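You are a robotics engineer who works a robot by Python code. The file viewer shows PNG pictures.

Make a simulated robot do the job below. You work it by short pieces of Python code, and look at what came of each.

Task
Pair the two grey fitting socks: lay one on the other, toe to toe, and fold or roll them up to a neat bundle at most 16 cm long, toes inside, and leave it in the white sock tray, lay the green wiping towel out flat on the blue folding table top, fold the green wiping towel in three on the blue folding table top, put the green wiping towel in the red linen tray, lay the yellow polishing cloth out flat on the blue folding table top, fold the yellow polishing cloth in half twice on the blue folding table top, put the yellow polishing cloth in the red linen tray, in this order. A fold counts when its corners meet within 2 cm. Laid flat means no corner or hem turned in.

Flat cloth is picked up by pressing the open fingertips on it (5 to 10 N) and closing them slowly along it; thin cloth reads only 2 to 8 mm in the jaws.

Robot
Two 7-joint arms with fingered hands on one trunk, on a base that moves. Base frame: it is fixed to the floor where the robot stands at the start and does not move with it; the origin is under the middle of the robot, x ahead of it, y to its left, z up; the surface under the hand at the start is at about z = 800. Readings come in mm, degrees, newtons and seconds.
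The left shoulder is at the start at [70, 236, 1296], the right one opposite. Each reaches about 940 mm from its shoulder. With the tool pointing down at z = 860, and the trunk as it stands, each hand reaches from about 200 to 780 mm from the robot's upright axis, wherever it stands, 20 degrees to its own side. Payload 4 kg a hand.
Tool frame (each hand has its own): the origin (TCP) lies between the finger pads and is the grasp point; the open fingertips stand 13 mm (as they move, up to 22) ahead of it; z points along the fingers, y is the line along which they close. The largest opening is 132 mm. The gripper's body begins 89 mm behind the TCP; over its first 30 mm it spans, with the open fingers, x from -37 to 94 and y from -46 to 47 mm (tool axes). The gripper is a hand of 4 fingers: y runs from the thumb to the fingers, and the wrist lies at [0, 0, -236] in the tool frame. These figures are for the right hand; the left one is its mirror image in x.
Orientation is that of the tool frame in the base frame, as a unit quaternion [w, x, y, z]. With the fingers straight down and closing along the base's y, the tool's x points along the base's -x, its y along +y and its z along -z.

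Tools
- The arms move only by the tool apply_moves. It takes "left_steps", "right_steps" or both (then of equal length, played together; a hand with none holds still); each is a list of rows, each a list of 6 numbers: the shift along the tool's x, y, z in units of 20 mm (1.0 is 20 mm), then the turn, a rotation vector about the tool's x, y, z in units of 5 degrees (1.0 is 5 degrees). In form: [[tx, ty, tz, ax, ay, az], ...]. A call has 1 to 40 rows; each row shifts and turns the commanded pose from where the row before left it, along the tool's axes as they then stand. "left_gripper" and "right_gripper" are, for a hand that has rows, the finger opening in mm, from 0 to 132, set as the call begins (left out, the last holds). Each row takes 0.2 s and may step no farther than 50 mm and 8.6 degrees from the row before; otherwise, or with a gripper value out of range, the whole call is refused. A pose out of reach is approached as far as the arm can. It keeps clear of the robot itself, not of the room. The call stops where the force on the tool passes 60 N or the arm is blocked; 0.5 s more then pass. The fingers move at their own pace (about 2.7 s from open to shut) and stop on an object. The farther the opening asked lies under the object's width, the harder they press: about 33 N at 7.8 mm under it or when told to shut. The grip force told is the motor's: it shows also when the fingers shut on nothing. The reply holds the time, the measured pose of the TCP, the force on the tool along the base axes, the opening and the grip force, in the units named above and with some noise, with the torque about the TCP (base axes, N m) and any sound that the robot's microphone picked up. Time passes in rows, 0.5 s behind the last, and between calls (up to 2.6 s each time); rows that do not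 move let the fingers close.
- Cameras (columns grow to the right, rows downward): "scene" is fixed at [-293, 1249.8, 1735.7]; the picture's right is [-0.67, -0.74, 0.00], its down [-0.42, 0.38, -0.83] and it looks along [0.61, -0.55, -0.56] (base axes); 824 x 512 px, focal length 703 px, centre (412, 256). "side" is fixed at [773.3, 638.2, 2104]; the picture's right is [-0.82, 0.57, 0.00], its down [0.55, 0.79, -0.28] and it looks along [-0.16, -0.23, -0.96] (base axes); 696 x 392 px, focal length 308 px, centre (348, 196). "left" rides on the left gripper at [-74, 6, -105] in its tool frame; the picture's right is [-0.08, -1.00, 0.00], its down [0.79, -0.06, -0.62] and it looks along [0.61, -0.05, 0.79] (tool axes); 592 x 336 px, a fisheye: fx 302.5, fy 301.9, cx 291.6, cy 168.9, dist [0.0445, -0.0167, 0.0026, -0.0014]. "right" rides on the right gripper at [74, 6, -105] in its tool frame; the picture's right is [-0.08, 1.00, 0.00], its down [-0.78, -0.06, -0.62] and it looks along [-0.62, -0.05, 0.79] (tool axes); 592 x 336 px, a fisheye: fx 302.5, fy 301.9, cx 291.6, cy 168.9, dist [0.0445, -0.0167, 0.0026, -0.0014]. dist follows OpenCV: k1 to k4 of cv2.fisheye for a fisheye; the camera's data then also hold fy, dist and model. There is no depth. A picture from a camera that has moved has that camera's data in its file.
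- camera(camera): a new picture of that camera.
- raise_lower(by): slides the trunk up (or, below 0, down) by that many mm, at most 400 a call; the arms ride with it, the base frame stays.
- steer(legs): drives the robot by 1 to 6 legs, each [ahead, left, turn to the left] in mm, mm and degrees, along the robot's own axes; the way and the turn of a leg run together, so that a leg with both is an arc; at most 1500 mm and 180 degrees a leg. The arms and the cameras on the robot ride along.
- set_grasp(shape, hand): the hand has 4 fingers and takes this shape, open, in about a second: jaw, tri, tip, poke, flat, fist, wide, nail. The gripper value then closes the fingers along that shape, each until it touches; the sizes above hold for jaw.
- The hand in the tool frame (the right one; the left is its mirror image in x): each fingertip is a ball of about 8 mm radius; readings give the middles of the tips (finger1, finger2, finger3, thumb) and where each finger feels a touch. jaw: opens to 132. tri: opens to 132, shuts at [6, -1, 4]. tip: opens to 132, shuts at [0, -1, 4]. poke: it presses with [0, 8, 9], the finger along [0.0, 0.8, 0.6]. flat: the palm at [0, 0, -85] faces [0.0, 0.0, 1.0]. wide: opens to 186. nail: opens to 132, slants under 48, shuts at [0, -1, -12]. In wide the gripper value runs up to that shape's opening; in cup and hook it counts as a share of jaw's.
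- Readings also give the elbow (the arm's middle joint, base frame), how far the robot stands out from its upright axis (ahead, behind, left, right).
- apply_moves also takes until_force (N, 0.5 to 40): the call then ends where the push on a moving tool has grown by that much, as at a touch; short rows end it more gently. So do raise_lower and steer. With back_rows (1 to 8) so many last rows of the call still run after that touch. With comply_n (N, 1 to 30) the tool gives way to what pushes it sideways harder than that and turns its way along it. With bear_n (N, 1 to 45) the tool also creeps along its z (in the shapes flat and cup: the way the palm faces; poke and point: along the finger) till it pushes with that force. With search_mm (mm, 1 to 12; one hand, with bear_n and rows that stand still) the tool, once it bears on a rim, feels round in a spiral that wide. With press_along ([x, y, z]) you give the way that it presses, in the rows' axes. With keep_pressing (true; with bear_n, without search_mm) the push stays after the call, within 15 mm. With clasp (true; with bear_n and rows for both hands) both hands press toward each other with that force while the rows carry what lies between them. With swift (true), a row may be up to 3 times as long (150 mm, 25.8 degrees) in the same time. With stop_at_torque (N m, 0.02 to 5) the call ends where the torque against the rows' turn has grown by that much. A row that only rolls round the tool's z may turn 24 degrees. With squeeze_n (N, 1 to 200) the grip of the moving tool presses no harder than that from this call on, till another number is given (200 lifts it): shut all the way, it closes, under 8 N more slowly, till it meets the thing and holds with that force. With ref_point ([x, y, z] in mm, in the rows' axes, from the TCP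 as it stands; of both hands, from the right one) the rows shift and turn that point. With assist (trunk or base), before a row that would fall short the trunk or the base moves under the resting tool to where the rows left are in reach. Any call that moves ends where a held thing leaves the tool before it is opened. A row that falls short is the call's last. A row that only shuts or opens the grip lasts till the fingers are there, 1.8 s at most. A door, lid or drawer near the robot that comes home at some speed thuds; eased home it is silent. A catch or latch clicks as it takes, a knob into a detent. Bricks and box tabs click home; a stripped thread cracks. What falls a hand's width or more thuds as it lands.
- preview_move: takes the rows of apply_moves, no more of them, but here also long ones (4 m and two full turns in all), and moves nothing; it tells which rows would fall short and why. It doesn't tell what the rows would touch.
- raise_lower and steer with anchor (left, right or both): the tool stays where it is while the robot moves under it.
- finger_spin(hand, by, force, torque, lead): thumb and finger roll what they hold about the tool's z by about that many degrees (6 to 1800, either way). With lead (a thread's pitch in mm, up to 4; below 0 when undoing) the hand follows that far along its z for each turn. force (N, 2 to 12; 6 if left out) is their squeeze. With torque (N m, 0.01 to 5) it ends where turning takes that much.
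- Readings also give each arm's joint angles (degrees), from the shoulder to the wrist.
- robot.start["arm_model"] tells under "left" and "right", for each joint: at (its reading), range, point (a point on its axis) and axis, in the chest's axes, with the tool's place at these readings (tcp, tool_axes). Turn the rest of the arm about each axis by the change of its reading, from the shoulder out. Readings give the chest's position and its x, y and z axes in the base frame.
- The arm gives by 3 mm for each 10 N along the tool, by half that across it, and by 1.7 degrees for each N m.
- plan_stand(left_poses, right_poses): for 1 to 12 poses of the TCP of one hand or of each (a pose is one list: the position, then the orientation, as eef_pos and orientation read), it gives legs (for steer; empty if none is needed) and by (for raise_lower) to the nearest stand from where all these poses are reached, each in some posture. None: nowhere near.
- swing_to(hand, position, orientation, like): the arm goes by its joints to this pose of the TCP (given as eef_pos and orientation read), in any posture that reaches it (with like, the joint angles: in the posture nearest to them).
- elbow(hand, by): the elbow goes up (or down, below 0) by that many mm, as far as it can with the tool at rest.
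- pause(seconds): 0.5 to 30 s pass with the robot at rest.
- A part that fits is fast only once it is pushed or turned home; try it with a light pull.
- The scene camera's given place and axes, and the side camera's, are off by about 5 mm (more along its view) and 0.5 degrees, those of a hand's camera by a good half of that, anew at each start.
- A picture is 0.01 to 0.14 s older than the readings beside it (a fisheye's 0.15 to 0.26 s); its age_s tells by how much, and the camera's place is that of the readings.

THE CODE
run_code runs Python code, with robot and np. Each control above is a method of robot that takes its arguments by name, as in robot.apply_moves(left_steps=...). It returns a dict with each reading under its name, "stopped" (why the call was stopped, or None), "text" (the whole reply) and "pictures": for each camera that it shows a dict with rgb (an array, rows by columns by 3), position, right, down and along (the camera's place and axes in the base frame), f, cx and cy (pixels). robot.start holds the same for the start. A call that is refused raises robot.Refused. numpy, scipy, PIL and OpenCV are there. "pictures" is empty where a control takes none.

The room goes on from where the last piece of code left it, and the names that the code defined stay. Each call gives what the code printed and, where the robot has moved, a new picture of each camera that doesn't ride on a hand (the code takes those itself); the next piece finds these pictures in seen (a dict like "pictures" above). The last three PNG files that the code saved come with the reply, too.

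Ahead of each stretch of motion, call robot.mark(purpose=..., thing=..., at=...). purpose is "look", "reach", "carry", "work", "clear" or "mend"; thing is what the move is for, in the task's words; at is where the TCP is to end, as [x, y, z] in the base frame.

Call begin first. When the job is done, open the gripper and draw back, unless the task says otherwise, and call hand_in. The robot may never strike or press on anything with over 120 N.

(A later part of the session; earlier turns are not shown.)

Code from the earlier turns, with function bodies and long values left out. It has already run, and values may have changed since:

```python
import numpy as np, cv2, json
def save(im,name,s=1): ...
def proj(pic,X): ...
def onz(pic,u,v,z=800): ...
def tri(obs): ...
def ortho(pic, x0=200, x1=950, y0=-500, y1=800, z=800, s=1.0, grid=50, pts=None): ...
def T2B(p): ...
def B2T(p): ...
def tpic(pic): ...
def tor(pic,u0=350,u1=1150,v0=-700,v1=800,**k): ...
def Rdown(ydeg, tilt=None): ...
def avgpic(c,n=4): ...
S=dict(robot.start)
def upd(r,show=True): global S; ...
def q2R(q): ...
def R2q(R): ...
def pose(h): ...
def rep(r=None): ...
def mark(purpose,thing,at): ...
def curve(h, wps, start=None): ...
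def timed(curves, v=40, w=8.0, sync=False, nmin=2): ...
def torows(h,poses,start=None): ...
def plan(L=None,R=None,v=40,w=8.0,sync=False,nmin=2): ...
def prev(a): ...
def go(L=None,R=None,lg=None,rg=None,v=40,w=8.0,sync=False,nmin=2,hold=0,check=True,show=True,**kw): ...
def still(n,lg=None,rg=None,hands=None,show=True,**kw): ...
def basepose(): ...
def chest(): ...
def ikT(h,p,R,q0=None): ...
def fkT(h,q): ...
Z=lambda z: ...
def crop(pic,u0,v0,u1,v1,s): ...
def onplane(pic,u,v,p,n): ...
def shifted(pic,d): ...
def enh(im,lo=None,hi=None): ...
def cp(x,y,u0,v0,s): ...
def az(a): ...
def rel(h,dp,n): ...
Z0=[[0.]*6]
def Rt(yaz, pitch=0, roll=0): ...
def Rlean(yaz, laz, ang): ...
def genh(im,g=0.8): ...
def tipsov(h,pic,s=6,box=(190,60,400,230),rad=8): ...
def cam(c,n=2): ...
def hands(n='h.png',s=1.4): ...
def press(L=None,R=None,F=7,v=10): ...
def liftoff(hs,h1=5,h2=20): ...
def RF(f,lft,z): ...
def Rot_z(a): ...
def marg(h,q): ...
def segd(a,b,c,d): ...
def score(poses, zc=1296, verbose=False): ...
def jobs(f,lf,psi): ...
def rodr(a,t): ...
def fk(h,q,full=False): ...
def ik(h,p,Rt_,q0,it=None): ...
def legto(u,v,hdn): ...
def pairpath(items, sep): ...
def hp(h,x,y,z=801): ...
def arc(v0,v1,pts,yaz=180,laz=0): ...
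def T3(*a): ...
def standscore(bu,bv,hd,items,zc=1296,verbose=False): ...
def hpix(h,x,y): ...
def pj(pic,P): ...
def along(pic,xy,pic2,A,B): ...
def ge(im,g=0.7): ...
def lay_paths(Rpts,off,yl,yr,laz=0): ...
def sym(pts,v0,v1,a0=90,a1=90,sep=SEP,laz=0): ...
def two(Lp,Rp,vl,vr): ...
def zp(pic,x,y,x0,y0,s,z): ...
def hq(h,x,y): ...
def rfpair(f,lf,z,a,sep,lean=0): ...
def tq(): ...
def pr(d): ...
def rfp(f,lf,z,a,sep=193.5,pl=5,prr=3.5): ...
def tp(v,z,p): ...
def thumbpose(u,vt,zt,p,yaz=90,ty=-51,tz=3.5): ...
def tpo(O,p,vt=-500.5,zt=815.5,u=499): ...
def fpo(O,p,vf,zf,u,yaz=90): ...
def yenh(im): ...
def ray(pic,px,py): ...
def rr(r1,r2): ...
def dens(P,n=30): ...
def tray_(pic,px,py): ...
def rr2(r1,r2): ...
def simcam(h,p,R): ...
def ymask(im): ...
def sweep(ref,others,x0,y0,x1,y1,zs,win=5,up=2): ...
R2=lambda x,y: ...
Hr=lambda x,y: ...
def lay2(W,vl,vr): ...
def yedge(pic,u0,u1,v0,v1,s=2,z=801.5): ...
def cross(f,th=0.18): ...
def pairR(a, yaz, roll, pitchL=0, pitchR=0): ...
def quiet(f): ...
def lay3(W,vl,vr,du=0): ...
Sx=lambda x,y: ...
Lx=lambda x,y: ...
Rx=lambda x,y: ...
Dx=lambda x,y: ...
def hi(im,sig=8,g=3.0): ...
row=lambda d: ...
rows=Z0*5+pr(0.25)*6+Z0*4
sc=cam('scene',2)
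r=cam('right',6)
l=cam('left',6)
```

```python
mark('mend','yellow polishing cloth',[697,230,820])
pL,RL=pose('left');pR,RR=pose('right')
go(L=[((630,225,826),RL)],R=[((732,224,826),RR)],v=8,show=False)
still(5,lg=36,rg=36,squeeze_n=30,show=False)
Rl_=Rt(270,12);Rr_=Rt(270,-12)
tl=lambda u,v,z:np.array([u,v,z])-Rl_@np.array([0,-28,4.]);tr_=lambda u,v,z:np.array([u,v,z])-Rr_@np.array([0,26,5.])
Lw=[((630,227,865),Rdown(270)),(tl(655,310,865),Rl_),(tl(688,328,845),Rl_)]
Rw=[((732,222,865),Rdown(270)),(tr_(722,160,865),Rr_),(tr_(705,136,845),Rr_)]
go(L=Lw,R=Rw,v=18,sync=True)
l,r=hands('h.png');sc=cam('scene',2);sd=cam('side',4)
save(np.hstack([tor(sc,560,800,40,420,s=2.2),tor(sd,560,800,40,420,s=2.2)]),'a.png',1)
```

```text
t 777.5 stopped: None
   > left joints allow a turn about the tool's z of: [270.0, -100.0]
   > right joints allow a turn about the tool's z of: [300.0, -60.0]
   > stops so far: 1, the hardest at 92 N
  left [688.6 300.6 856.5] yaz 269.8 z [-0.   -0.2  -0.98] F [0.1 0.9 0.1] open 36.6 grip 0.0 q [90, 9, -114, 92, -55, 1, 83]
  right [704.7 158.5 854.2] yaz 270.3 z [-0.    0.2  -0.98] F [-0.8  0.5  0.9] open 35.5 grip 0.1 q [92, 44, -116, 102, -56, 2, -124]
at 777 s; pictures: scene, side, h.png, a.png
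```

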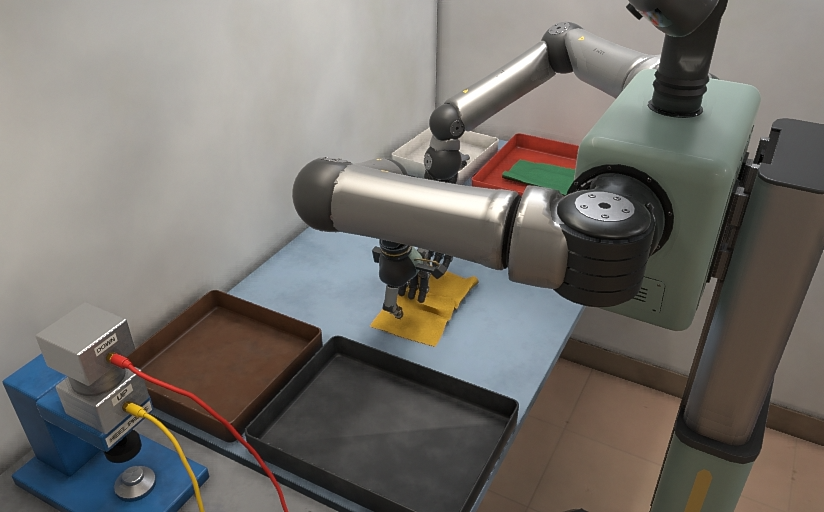

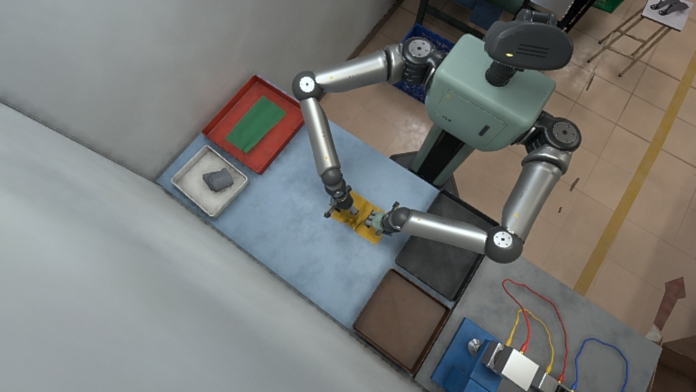

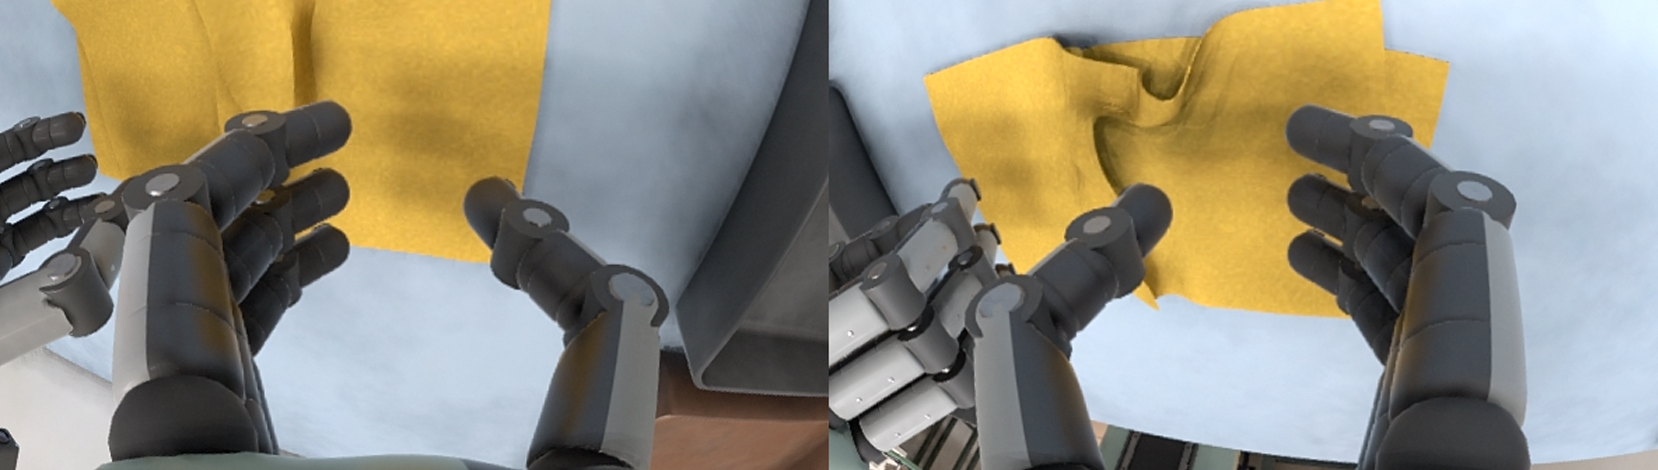

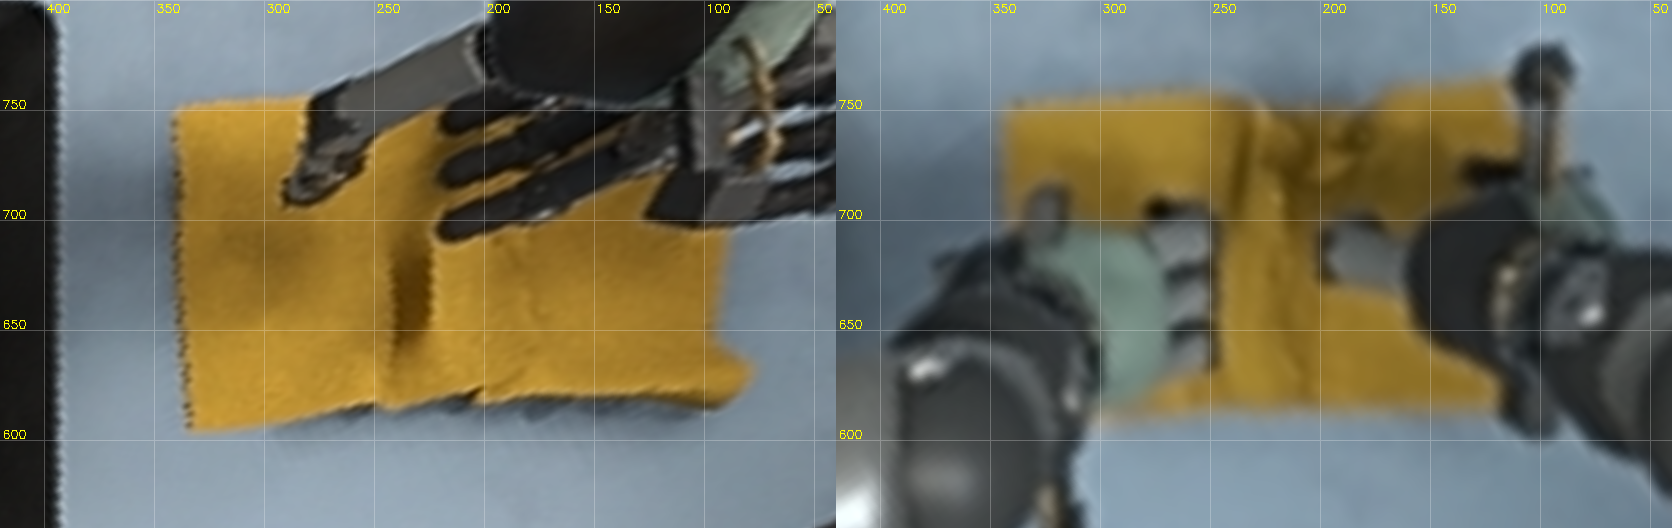

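```python
print(hp('r',1384,48,803).round(1),hp('r',1449,61,801).round(1),hp('l',548,60,803).round(1),hp('l',525,185,803).round(1))
go(L=[(tl(692,326,813),Rl_)],R=[(tr_(708,134,813.5),Rr_)],v=12,show=False)
upd(robot.apply_moves(left_steps=Z0*5,bear_n=7,keep_pressing=True))
p,R=pose('right')
upd(robot.apply_moves(right_steps=Z0*4+rel('right',np.array([-4,-66,0.]),11)+Z0,bear_n=3))
l,r=hands('h.png');sc=cam('scene',2);sd=cam('side',4)
save(np.hstack([tor(sc,560,800,0,380,s=2.2),tor(sd,560,800,0,380,s=2.2)]),'a.png',1)
```

```text
[741.4 113.1 803. ] [738.1  88.3 801. ] [648.3 341.2 803. ] [701.6 343.5 803. ]
t 779.9 stopped: None
   > left_mean force: [-0.68, 1.04, 5.63]
   > left_still pressing with: 7
   > right_mean force: [0.07, 0.03, 0.16]
   > left joints allow a turn about the tool's z of: [270.0, -110.0]
   > stops so far: 1, the hardest at 92 N
  left [694.  299.3 820.4] yaz 269.9 z [ 0.   -0.2  -0.98] F [0.2 1.2 8.1] open 36.8 grip 0.0 q [86, 8, -116, 86, -52, -1, 79]
  right [707.6 158.5 824. ] yaz 269.6 z [-0.    0.21 -0.98] F [-0.1 -1.   0.4] open 35.5 grip 0.0 q [87, 42, -117, 97, -52, 2, -126]
t 783.6 stopped: None
   > left_still pressing with: 7
   > right joints allow a turn about the tool's z of: [320.0, -40.0]
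   > stops so far: 1, the hardest at 92 N
  left [694.1 298.8 820.8] yaz 269.9 z [ 0.   -0.2  -0.98] F [-0.9 -0.4  8.7] open 36.1 grip 0.0 q [86, 7, -116, 86, -52, -1, 79]
  right [705.   96.7 820.1] yaz 269.7 z [ 0.    0.21 -0.98] F [0.5 3.  7. ] open 35.8 grip 0.0 q [88, 49, -118, 96, -51, 4, -134]
at 784 s; pictures: scene, side, h.png, a.png
```

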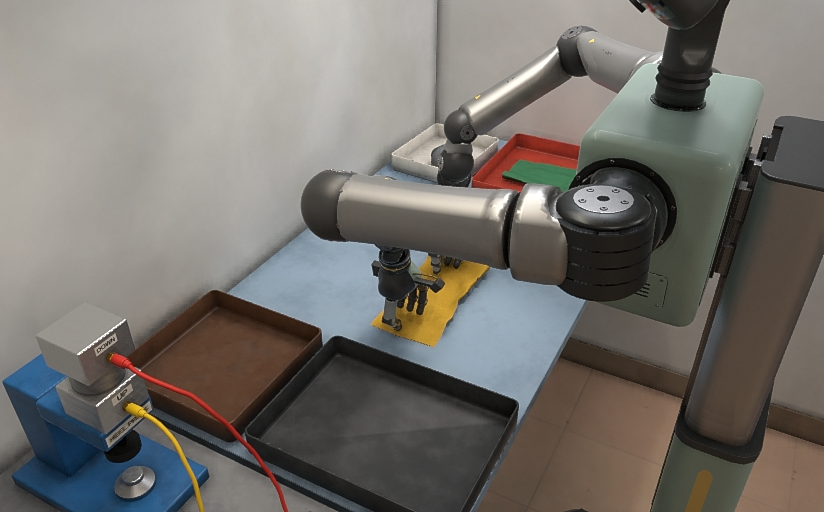

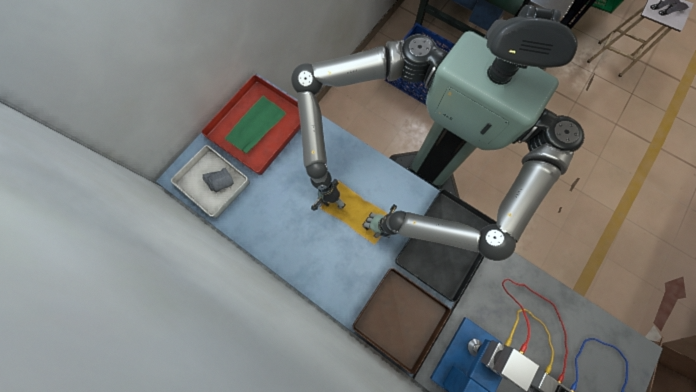

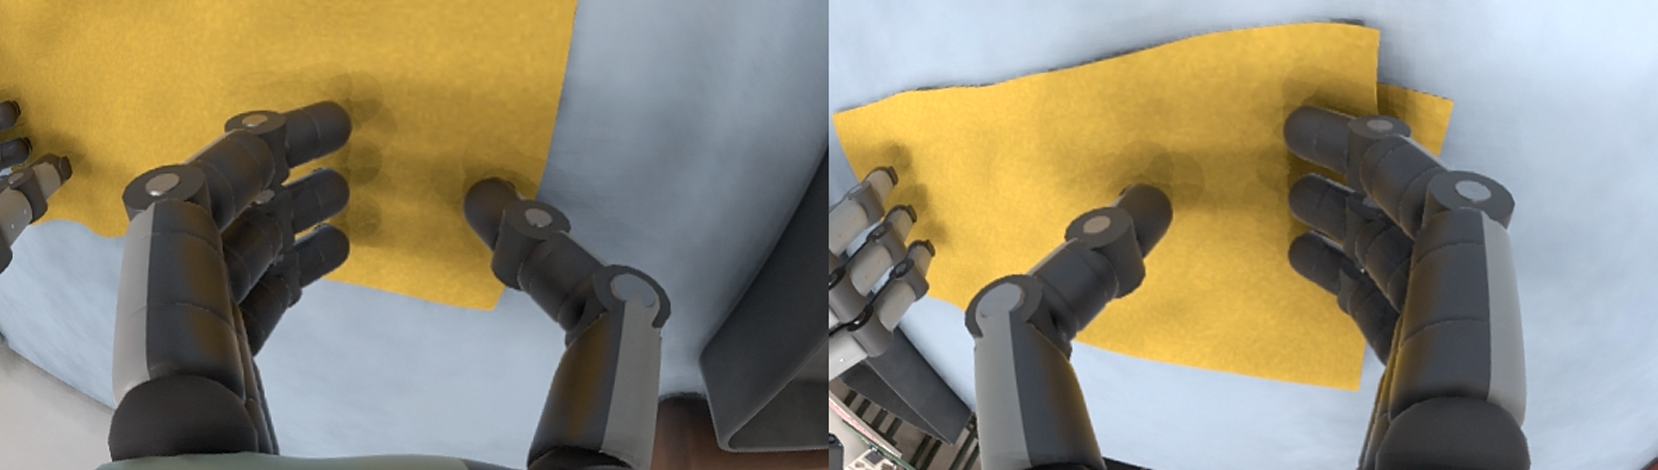

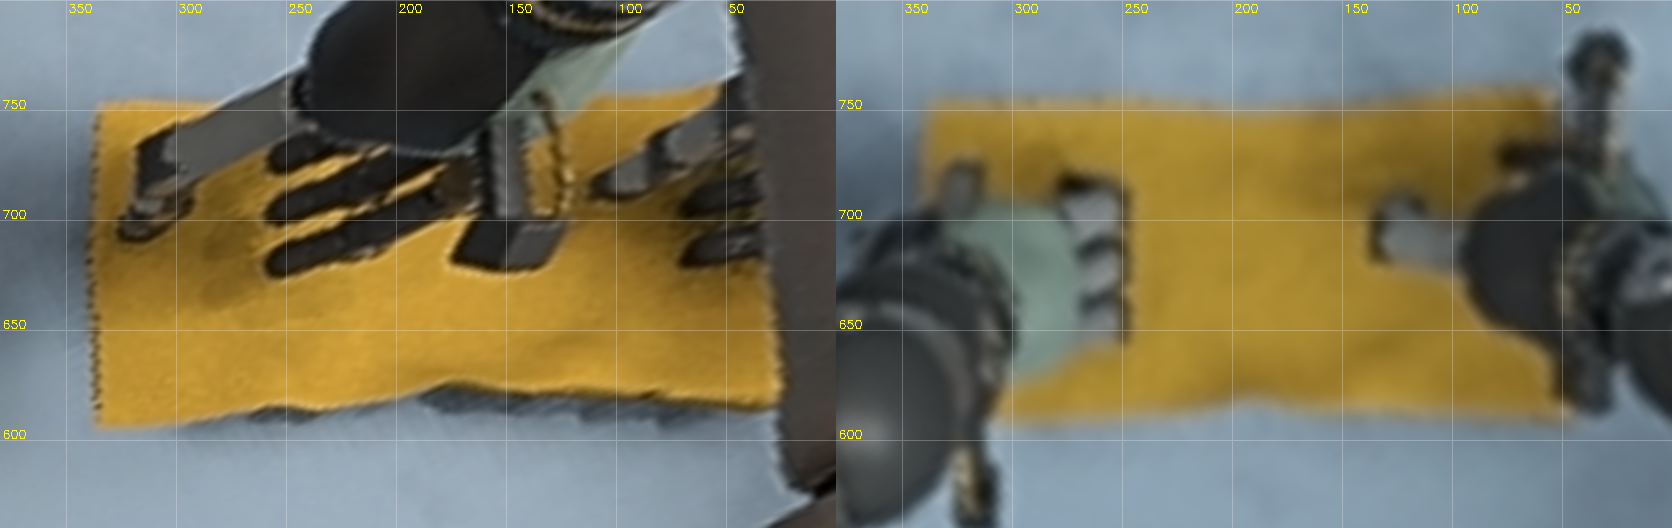

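```python
l=cam('left',10);r=cam('right',10);sc=cam('scene',8);sd=cam('side',8)
print('TR',hp('r',1380,30,802).round(1),'LR',hp('r',1454,101,801).round(1),'TL',hp('r',833,114,802).round(1),'crease -v',hp('r',1358,390,804).round(1),'top edge',hp('r',1376,110,802.5).round(1),'lower hem',hp('r',1380,83,801).round(1))
print('left cam TL',hp('l',492,310,802).round(1),hp('l',577,2,803).round(1),hp('l',540,190,802).round(1))
save(hi(crop(l,230,0,440,240,4.5),20,3),'a.png',1)
save(hi(crop(sc,362,245,502,355,9),16,2.5),'b.png',1)
save(hi(crop(r,0,0,470,150,3.4),14,3),'c.png',1)
```

```text
TR [755.6  55.  802. ] LR [735.9  31.4 801. ] TL [750.2 336.9 802. ] crease -v [586.   45.3 804. ] top edge [731.8  54.9 802.5] lower hem [739.7  54.1 801. ]
left cam TL [750.2 338.9 802. ] [628.3 340.6 803. ] [689.8 343.3 802. ]
at 784 s; pictures: a.png, b.png, c.png
```

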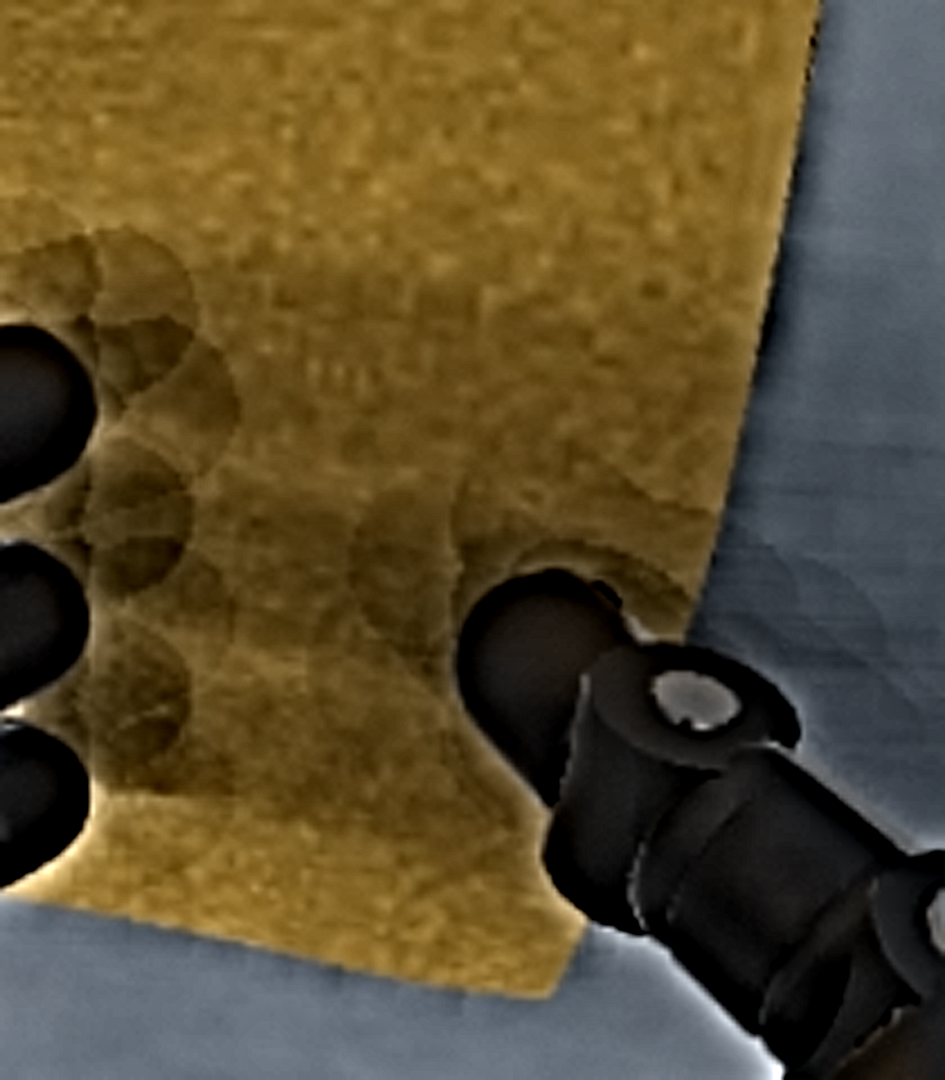

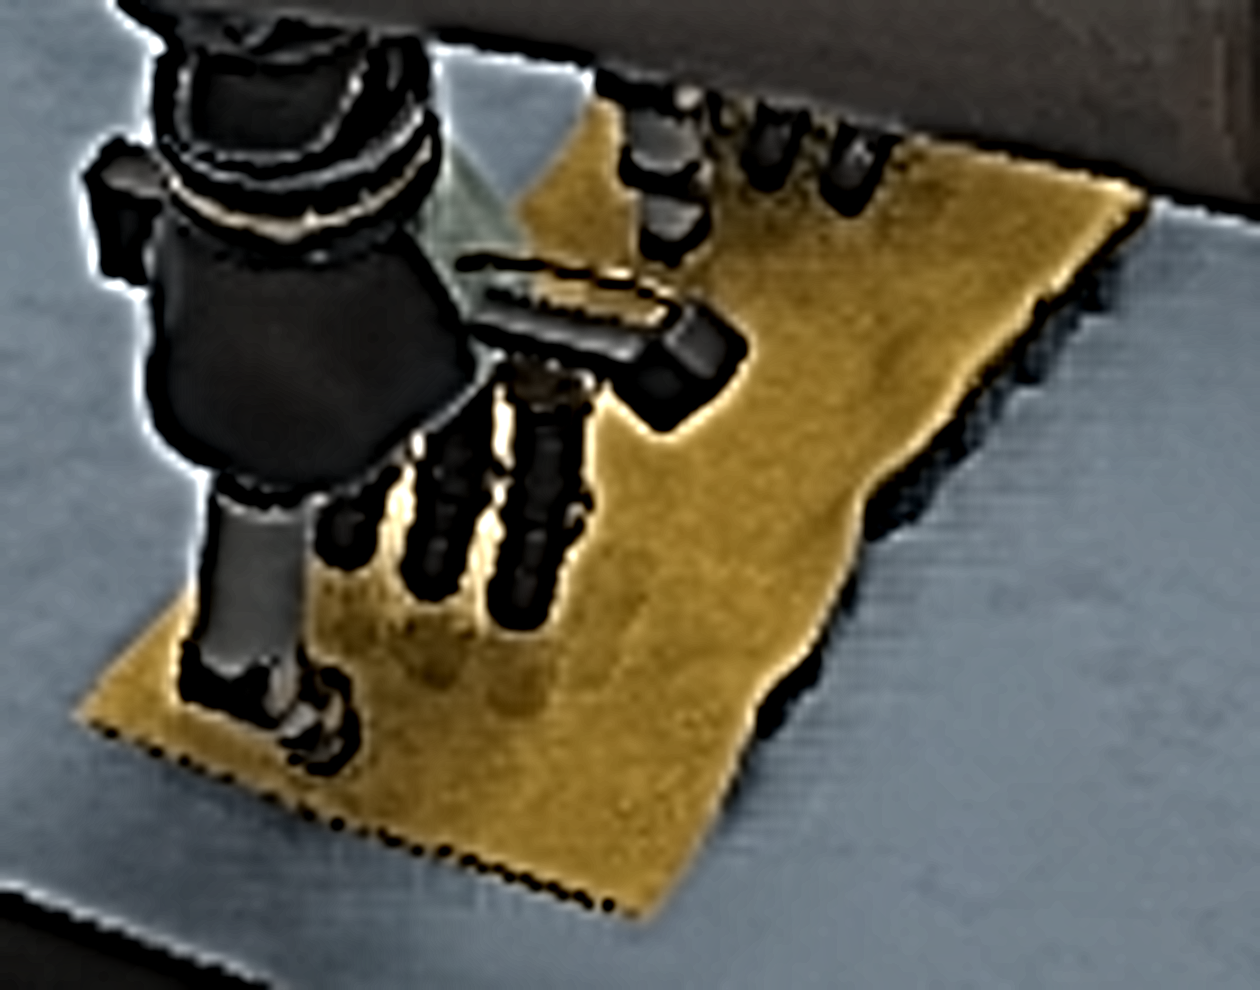

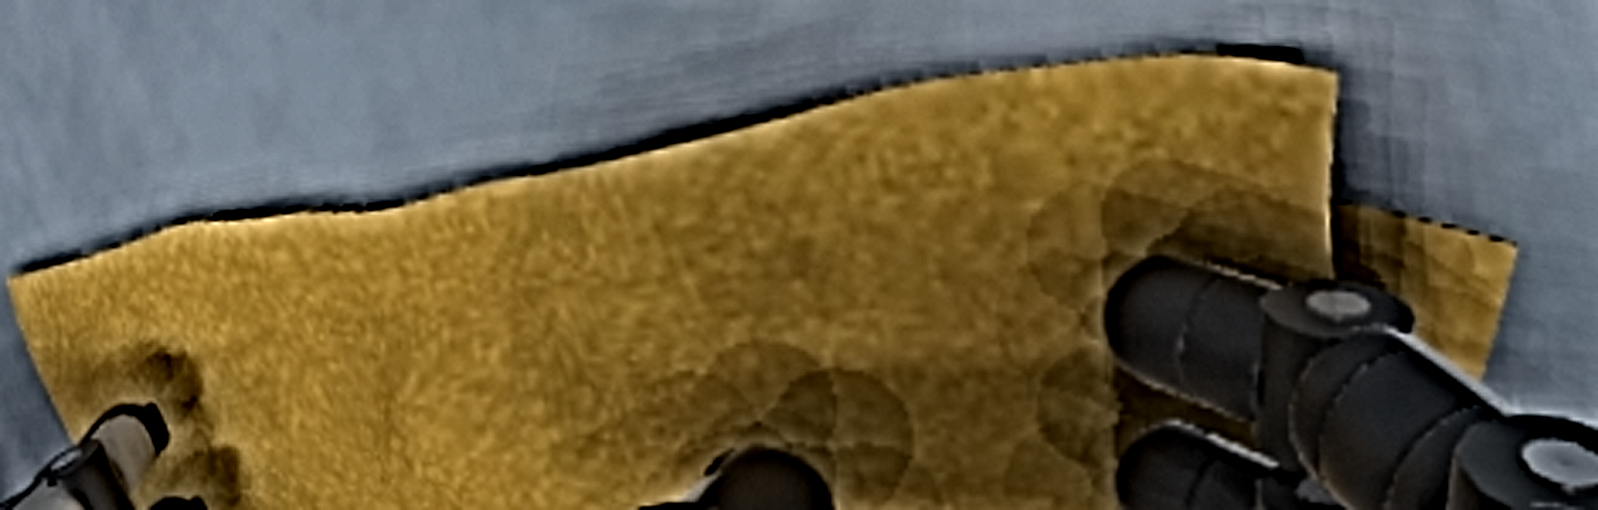

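```python
Rs=Rt(230,1.2,2)
th=np.array([751,73,0.]);OP=44
tcp=th+ (OP/2+10.3)*az(230)
print(tcp,'finger',tcp+(OP/2+8)*az(230)-23*az(320))
pR,RR=pose('right');pL,RL=pose('left')
mark('mend','yellow polishing cloth',[tcp[0],tcp[1],815])
go(L=[(pL+Z(16),RL),(tl(735,320,840),Rl_)],R=[(pR+Z(14),RR),(np.array([tcp[0],tcp[1],834]),Rs)],v=12,w=7,show=False)
still(3,rg=OP,show=False)
r=cam('right',4);l=cam('left',1);rep()
save(hi(tor(r,600,790,-10,160,s=5.5,z=801.5,grid=10),14,1.5),'a.png',1)
save(genh(r['rgb']),'b.png',2)
```

```text
[730.23796021  48.25676449   0.        ] finger [693.33530972  40.05954622   0.        ]
  left [734.1 293.2 846.1] yaz 270.3 z [ 0.   -0.21 -0.98] F [ 0.   0.4 -0.6] open 36.2 grip 0.0 q [88, 6, -114, 79, -54, 5, 76]
  right [730.3  45.4 831.3] yaz 230.3 z [ 0.01 -0.04 -1.  ] F [ 0.1  0.2 -0.4] open 43.7 grip 0.0 q [88, 45, -114, 91, -65, -4, -95]
at 787 s; pictures: scene, side, a.png, b.png
```

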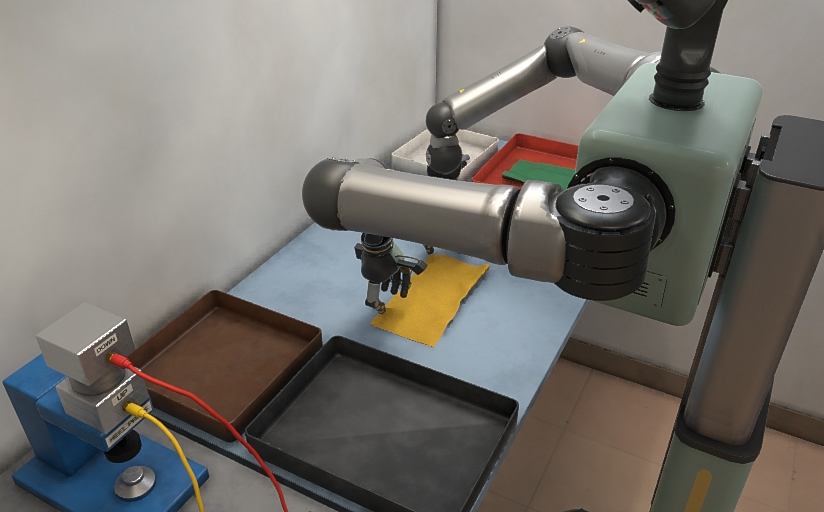

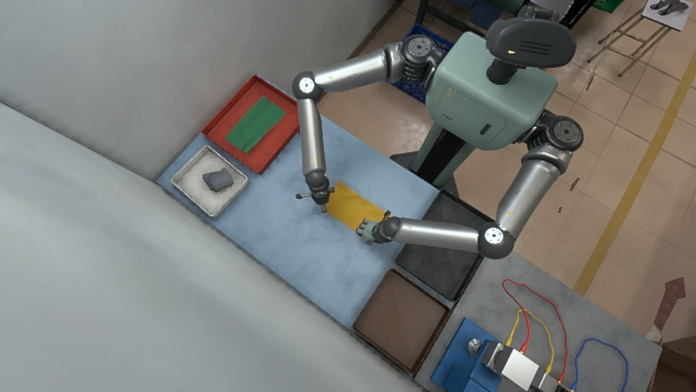

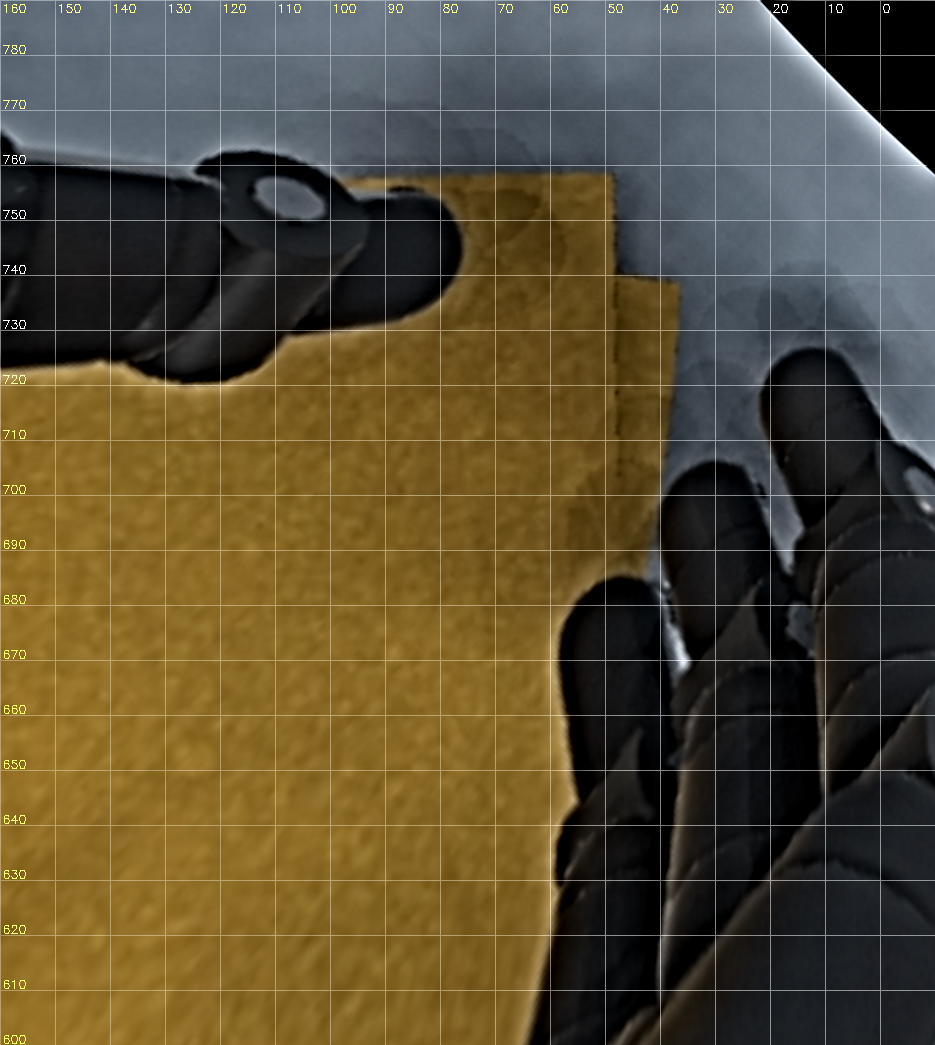

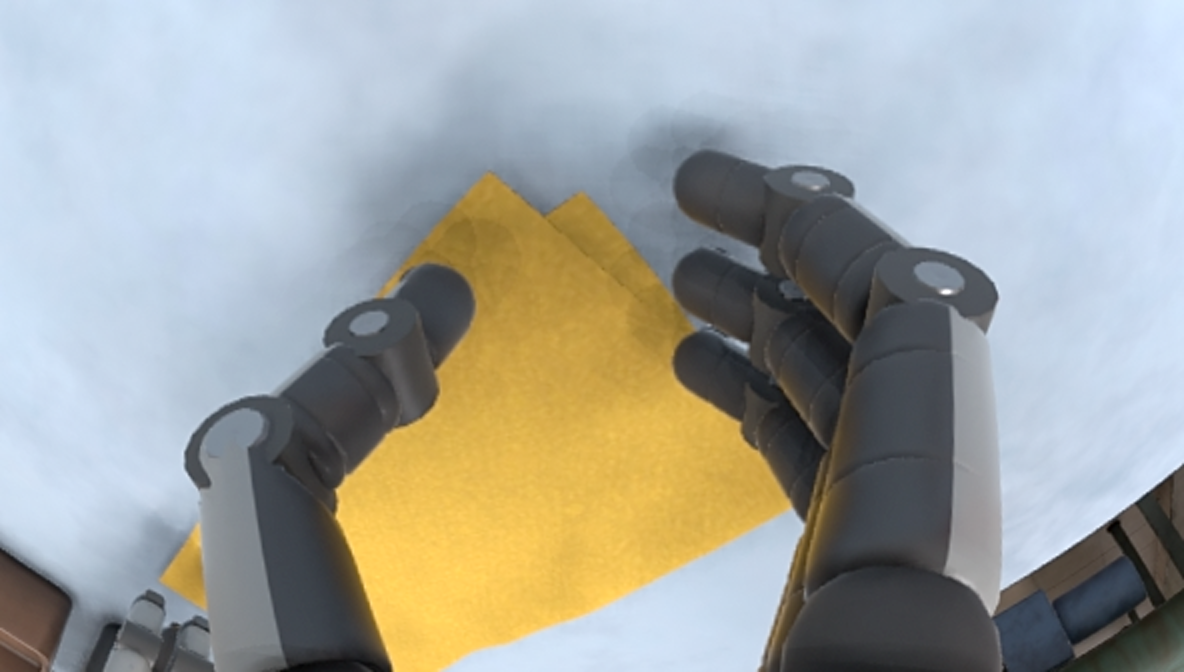

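```python
from scipy.optimize import brentq
def twotip(OP,thumb_uv,yaz=212,roll=-7,zc=809.0):
    t=np.array([0,-(OP/2+10.3),3.9]);f=np.array([22.8,OP/2+8,5.3])
    p=brentq(lambda p:(Rt(yaz,p,roll)@(t-f))[2],-5,25);R=Rt(yaz,p,roll)
    P=np.array([*thumb_uv,zc])-R@t
    return P,R,p,(P+R@f).round(1),(P+R@np.array([0,OP/2+8,5.])).round(1)
P0,R0,p0,f0,m0=twotip(29,(752.5,85));print(P0,p0,f0,m0)
P1,R1,p1,f1,m1=twotip(4,(752.5,72));print(P1,p1,f1,m1)
go(R=[(P0+Z(12),R0),(P0+Z(3),R0)],v=8,w=5,rg=29,show=False)
r=cam('right',3);rep();print(S['right_fingertips'])
p,R=pose('right');print([(p+R@np.array(t)).round(1) for t in S['right_fingertips']])
save(hi(tor(r,660,790,0,130,s=7,z=801.5,grid=10),14,1.5),'a.png',1)
```

```text
[732.08962658  71.68573097 815.03298408] 5.036027958011536 [724.1  40.8 809. ] [712.4  60.1 812.1]
[743.10159171  65.56677048 815.06493854] 10.587225348706369 [745.2  40.9 809. ] [733.7  60.4 812. ]
  left [734.  293.1 846.2] yaz 270.3 z [ 0.   -0.21 -0.98] F [ 1.4 -0.1  0.3] open 36.2 grip 0.0 q [88, 6, -114, 79, -54, 5, 76]
  right [731.9  72.1 818.5] yaz 211.8 z [-0.14  0.06 -0.99] F [-0.5  0.1 -0.5] open 29.3 grip 0.1 q [83, 39, -110, 79, -69, 7, -82]
[[22.8, 23.1, 4.9], [0.4, 21.7, 6.1], [-23.5, 21.7, 4.9], [-0.3, -23.3, 3.7]]
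[array([723.4,  40.9, 812.8]), array([712.9,  60.8, 814.3]), array([700.8,  81. , 818.4]), array([751. ,  84.8, 812.9])]
at 788 s; pictures: scene, side, a.png
```

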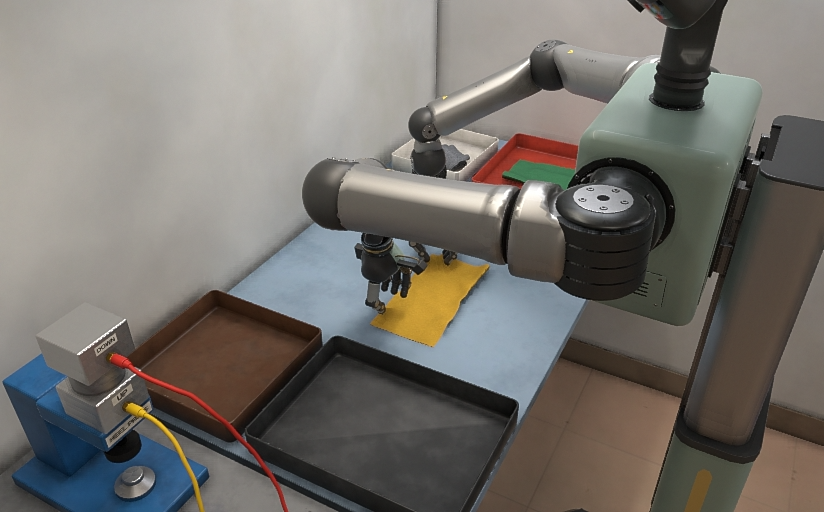

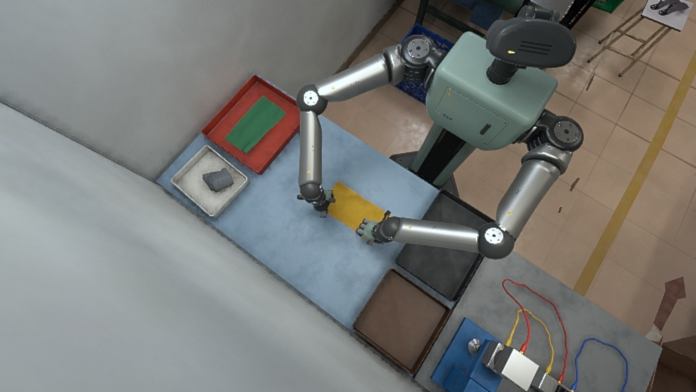

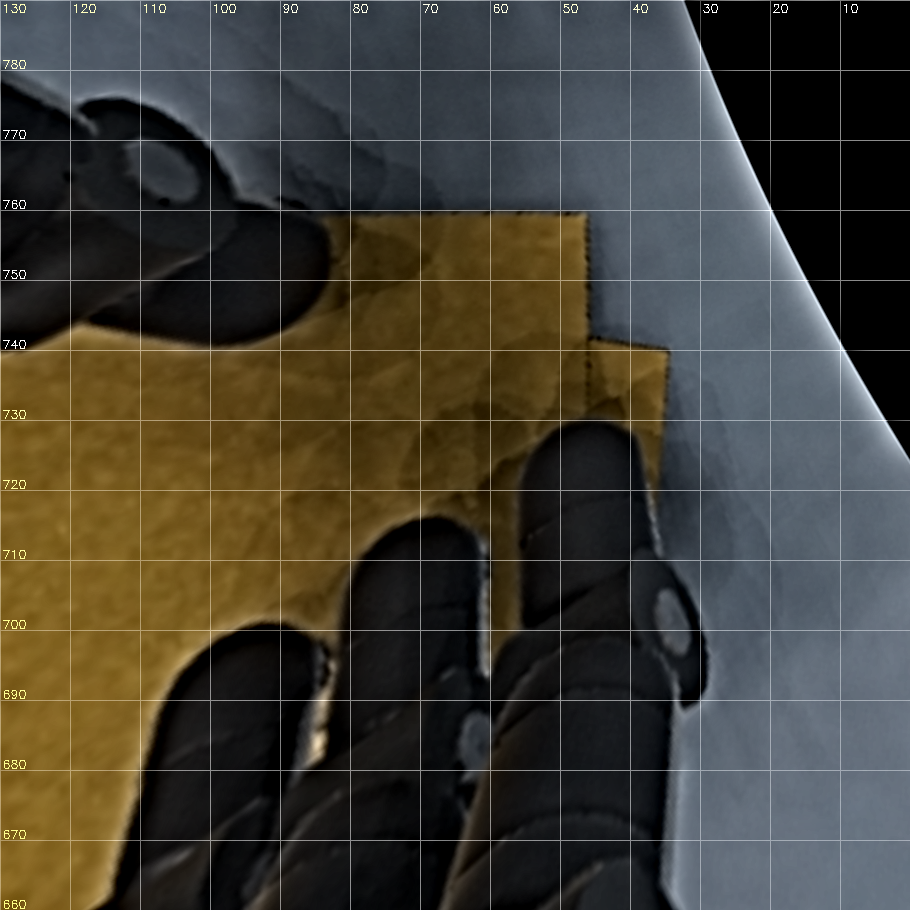

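```python
P0b=P0+np.array([1.5,-0.7,0])
go(R=[(P0b+Z(0.5),R0)],v=3,show=False)
upd(robot.apply_moves(right_steps=Z0*4,bear_n=5));tq()
```

```text
t 790.0 stopped: None
   > left_mean force: [-0.22, 0.1, -0.05]
   > right_mean force: [-0.89, 0.37, 4.4]
   > right_touch: [-, -, -, [6.5, -26.6, 13.5]]
   > right joints allow a turn about the tool's z of: [260.0, -100.0]
   > stops so far: 1, the hardest at 92 N
  left [733.9 293.3 846.2] yaz 270.3 z [ 0.   -0.21 -0.98] F [0.3 0.3 0.9] open 36.2 grip 0.0 q [88, 6, -114, 79, -54, 5, 76]
  right [734.4  71.2 817.4] yaz 212.2 z [-0.13  0.06 -0.99] F [-1.   0.2  6.2] open 29.9 grip 0.0 q [83, 39, -110, 78, -68, 7, -83]
left tq [ 0.01 -0.01  0.04] Fz 0.9 tips [[-23.1, 25.9, 5.1], [0.8, 25.9, 4.4], [22.6, 26.3, 4.7], [0.3, -28.2, 3.6]]
right tq [ 0.13  0.01 -0.05] Fz 6.2 tips [[22.8, 23.1, 4.9], [0.4, 21.7, 6.1], [-23.5, 21.7, 4.9], [-0.3, -23.0, 2.9]]
at 790 s; pictures: scene, side
```

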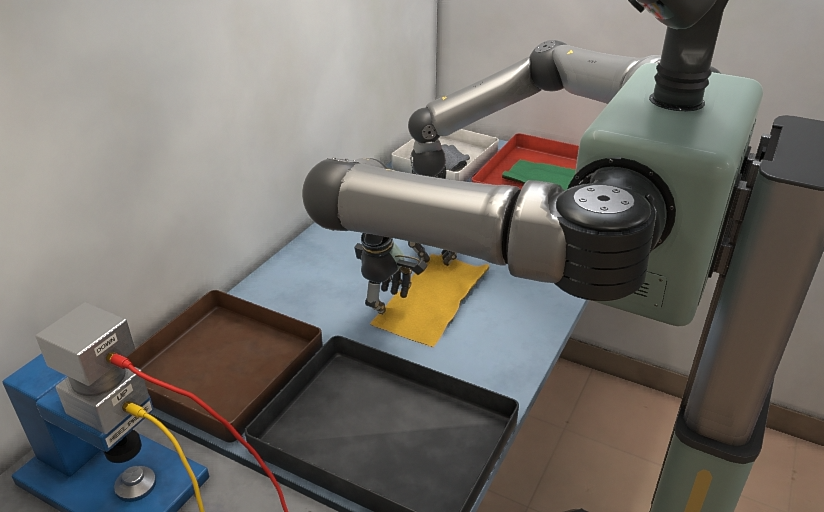

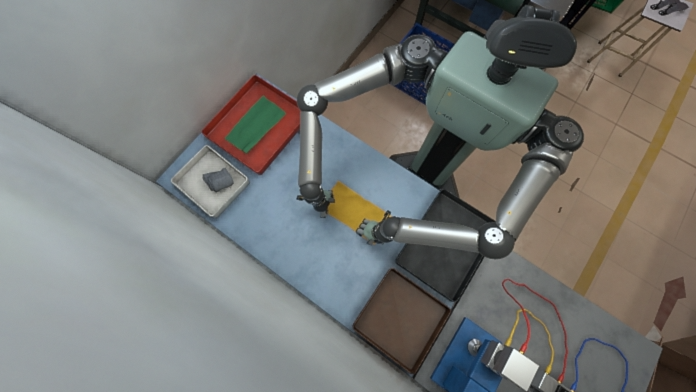

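```python
upd(robot.apply_moves(right_steps=pr(-1.1)*2+Z0*3,bear_n=5));tq()
```

```text
t 791.3 stopped: None
   > left_mean force: [0.17, -0.19, -0.13]
   > right_mean force: [-0.79, -0.47, 5.85]
   > right_touch: [-, -, -, [5.9, -26.7, 15.6]]
   > right joints allow a turn about the tool's z of: [260.0, -100.0]
   > stops so far: 1, the hardest at 92 N
  left [734.1 293.2 846.1] yaz 270.3 z [ 0.   -0.21 -0.98] F [-0.2  0.1  0.7] open 36.2 grip 0.1 q [87, 6, -114, 79, -54, 5, 76]
  right [734.4  70.6 818.5] yaz 211.7 z [-0.11  0.08 -0.99] F [-1.3 -0.8  3.6] open 28.4 grip 0.1 q [83, 41, -110, 80, -67, 6, -82]
left tq [ 0.02  0.01 -0.01] Fz 0.7 tips [[-23.1, 25.9, 5.1], [0.8, 25.9, 4.4], [22.6, 26.3, 4.7], [0.3, -28.2, 3.6]]
right tq [ 0.11  0.01 -0.03] Fz 3.6 tips [[22.8, 23.1, 4.9], [0.4, 21.7, 6.1], [-23.5, 21.7, 4.9], [0.0, -23.8, 4.4]]
at 791 s; pictures: scene, side
```

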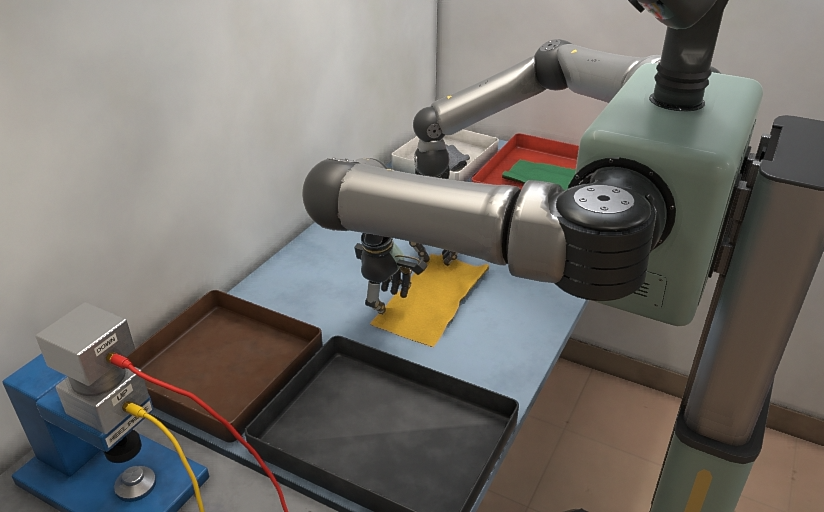

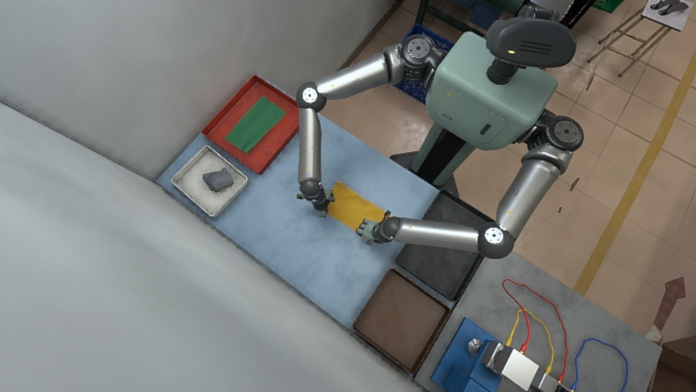

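```python
upd(robot.apply_moves(right_steps=pr(-1.1)*3+Z0*4,bear_n=5));tq()
p,R=pose('right');print([(p+R@np.array(t)).round(1) for t in S['right_fingertips']])
r=cam('right',3);save(hi(tor(r,680,790,10,120,s=8,z=801.5,grid=10),14,1.5),'a.png',1)
```

```text
t 793.2 stopped: None
   > left_mean force: [-0.19, 0.01, -0.02]
   > right_mean force: [-0.03, -0.12, 4.42]
   > right_touch: [[27.7, 20.0, 13.9], -, -, -]
   > right joints allow a turn about the tool's z of: [260.0, -100.0]
   > stops so far: 1, the hardest at 92 N
  left [734.  293.4 846.2] yaz 270.3 z [ 0.   -0.21 -0.98] F [ 0.1 -0.7  0.4] open 36.2 grip 0.0 q [88, 6, -114, 79, -54, 5, 76]
  right [735.7  72.9 817.2] yaz 211.5 z [-0.05  0.1  -0.99] F [1.5 0.4 6.2] open 29.1 grip 0.1 q [82, 44, -109, 84, -64, 3, -82]
left tq [-0.02 -0.01 -0.  ] Fz 0.4 tips [[-23.1, 25.9, 5.1], [0.8, 25.9, 4.4], [22.6, 26.3, 4.7], [0.3, -28.2, 3.6]]
right tq [-0.14  0.15 -0.02] Fz 6.2 tips [[22.3, 21.7, 5.2], [0.4, 23.4, 4.5], [-23.5, 21.7, 4.9], [-0.1, -24.3, 2.6]]
[array([728.5,  43.2, 809.3]), array([715.7,  60.8, 812.5]), array([704.7,  81.9, 814.9]), array([756.2,  85.9, 814.8])]
at 793 s; pictures: scene, side, a.png
```

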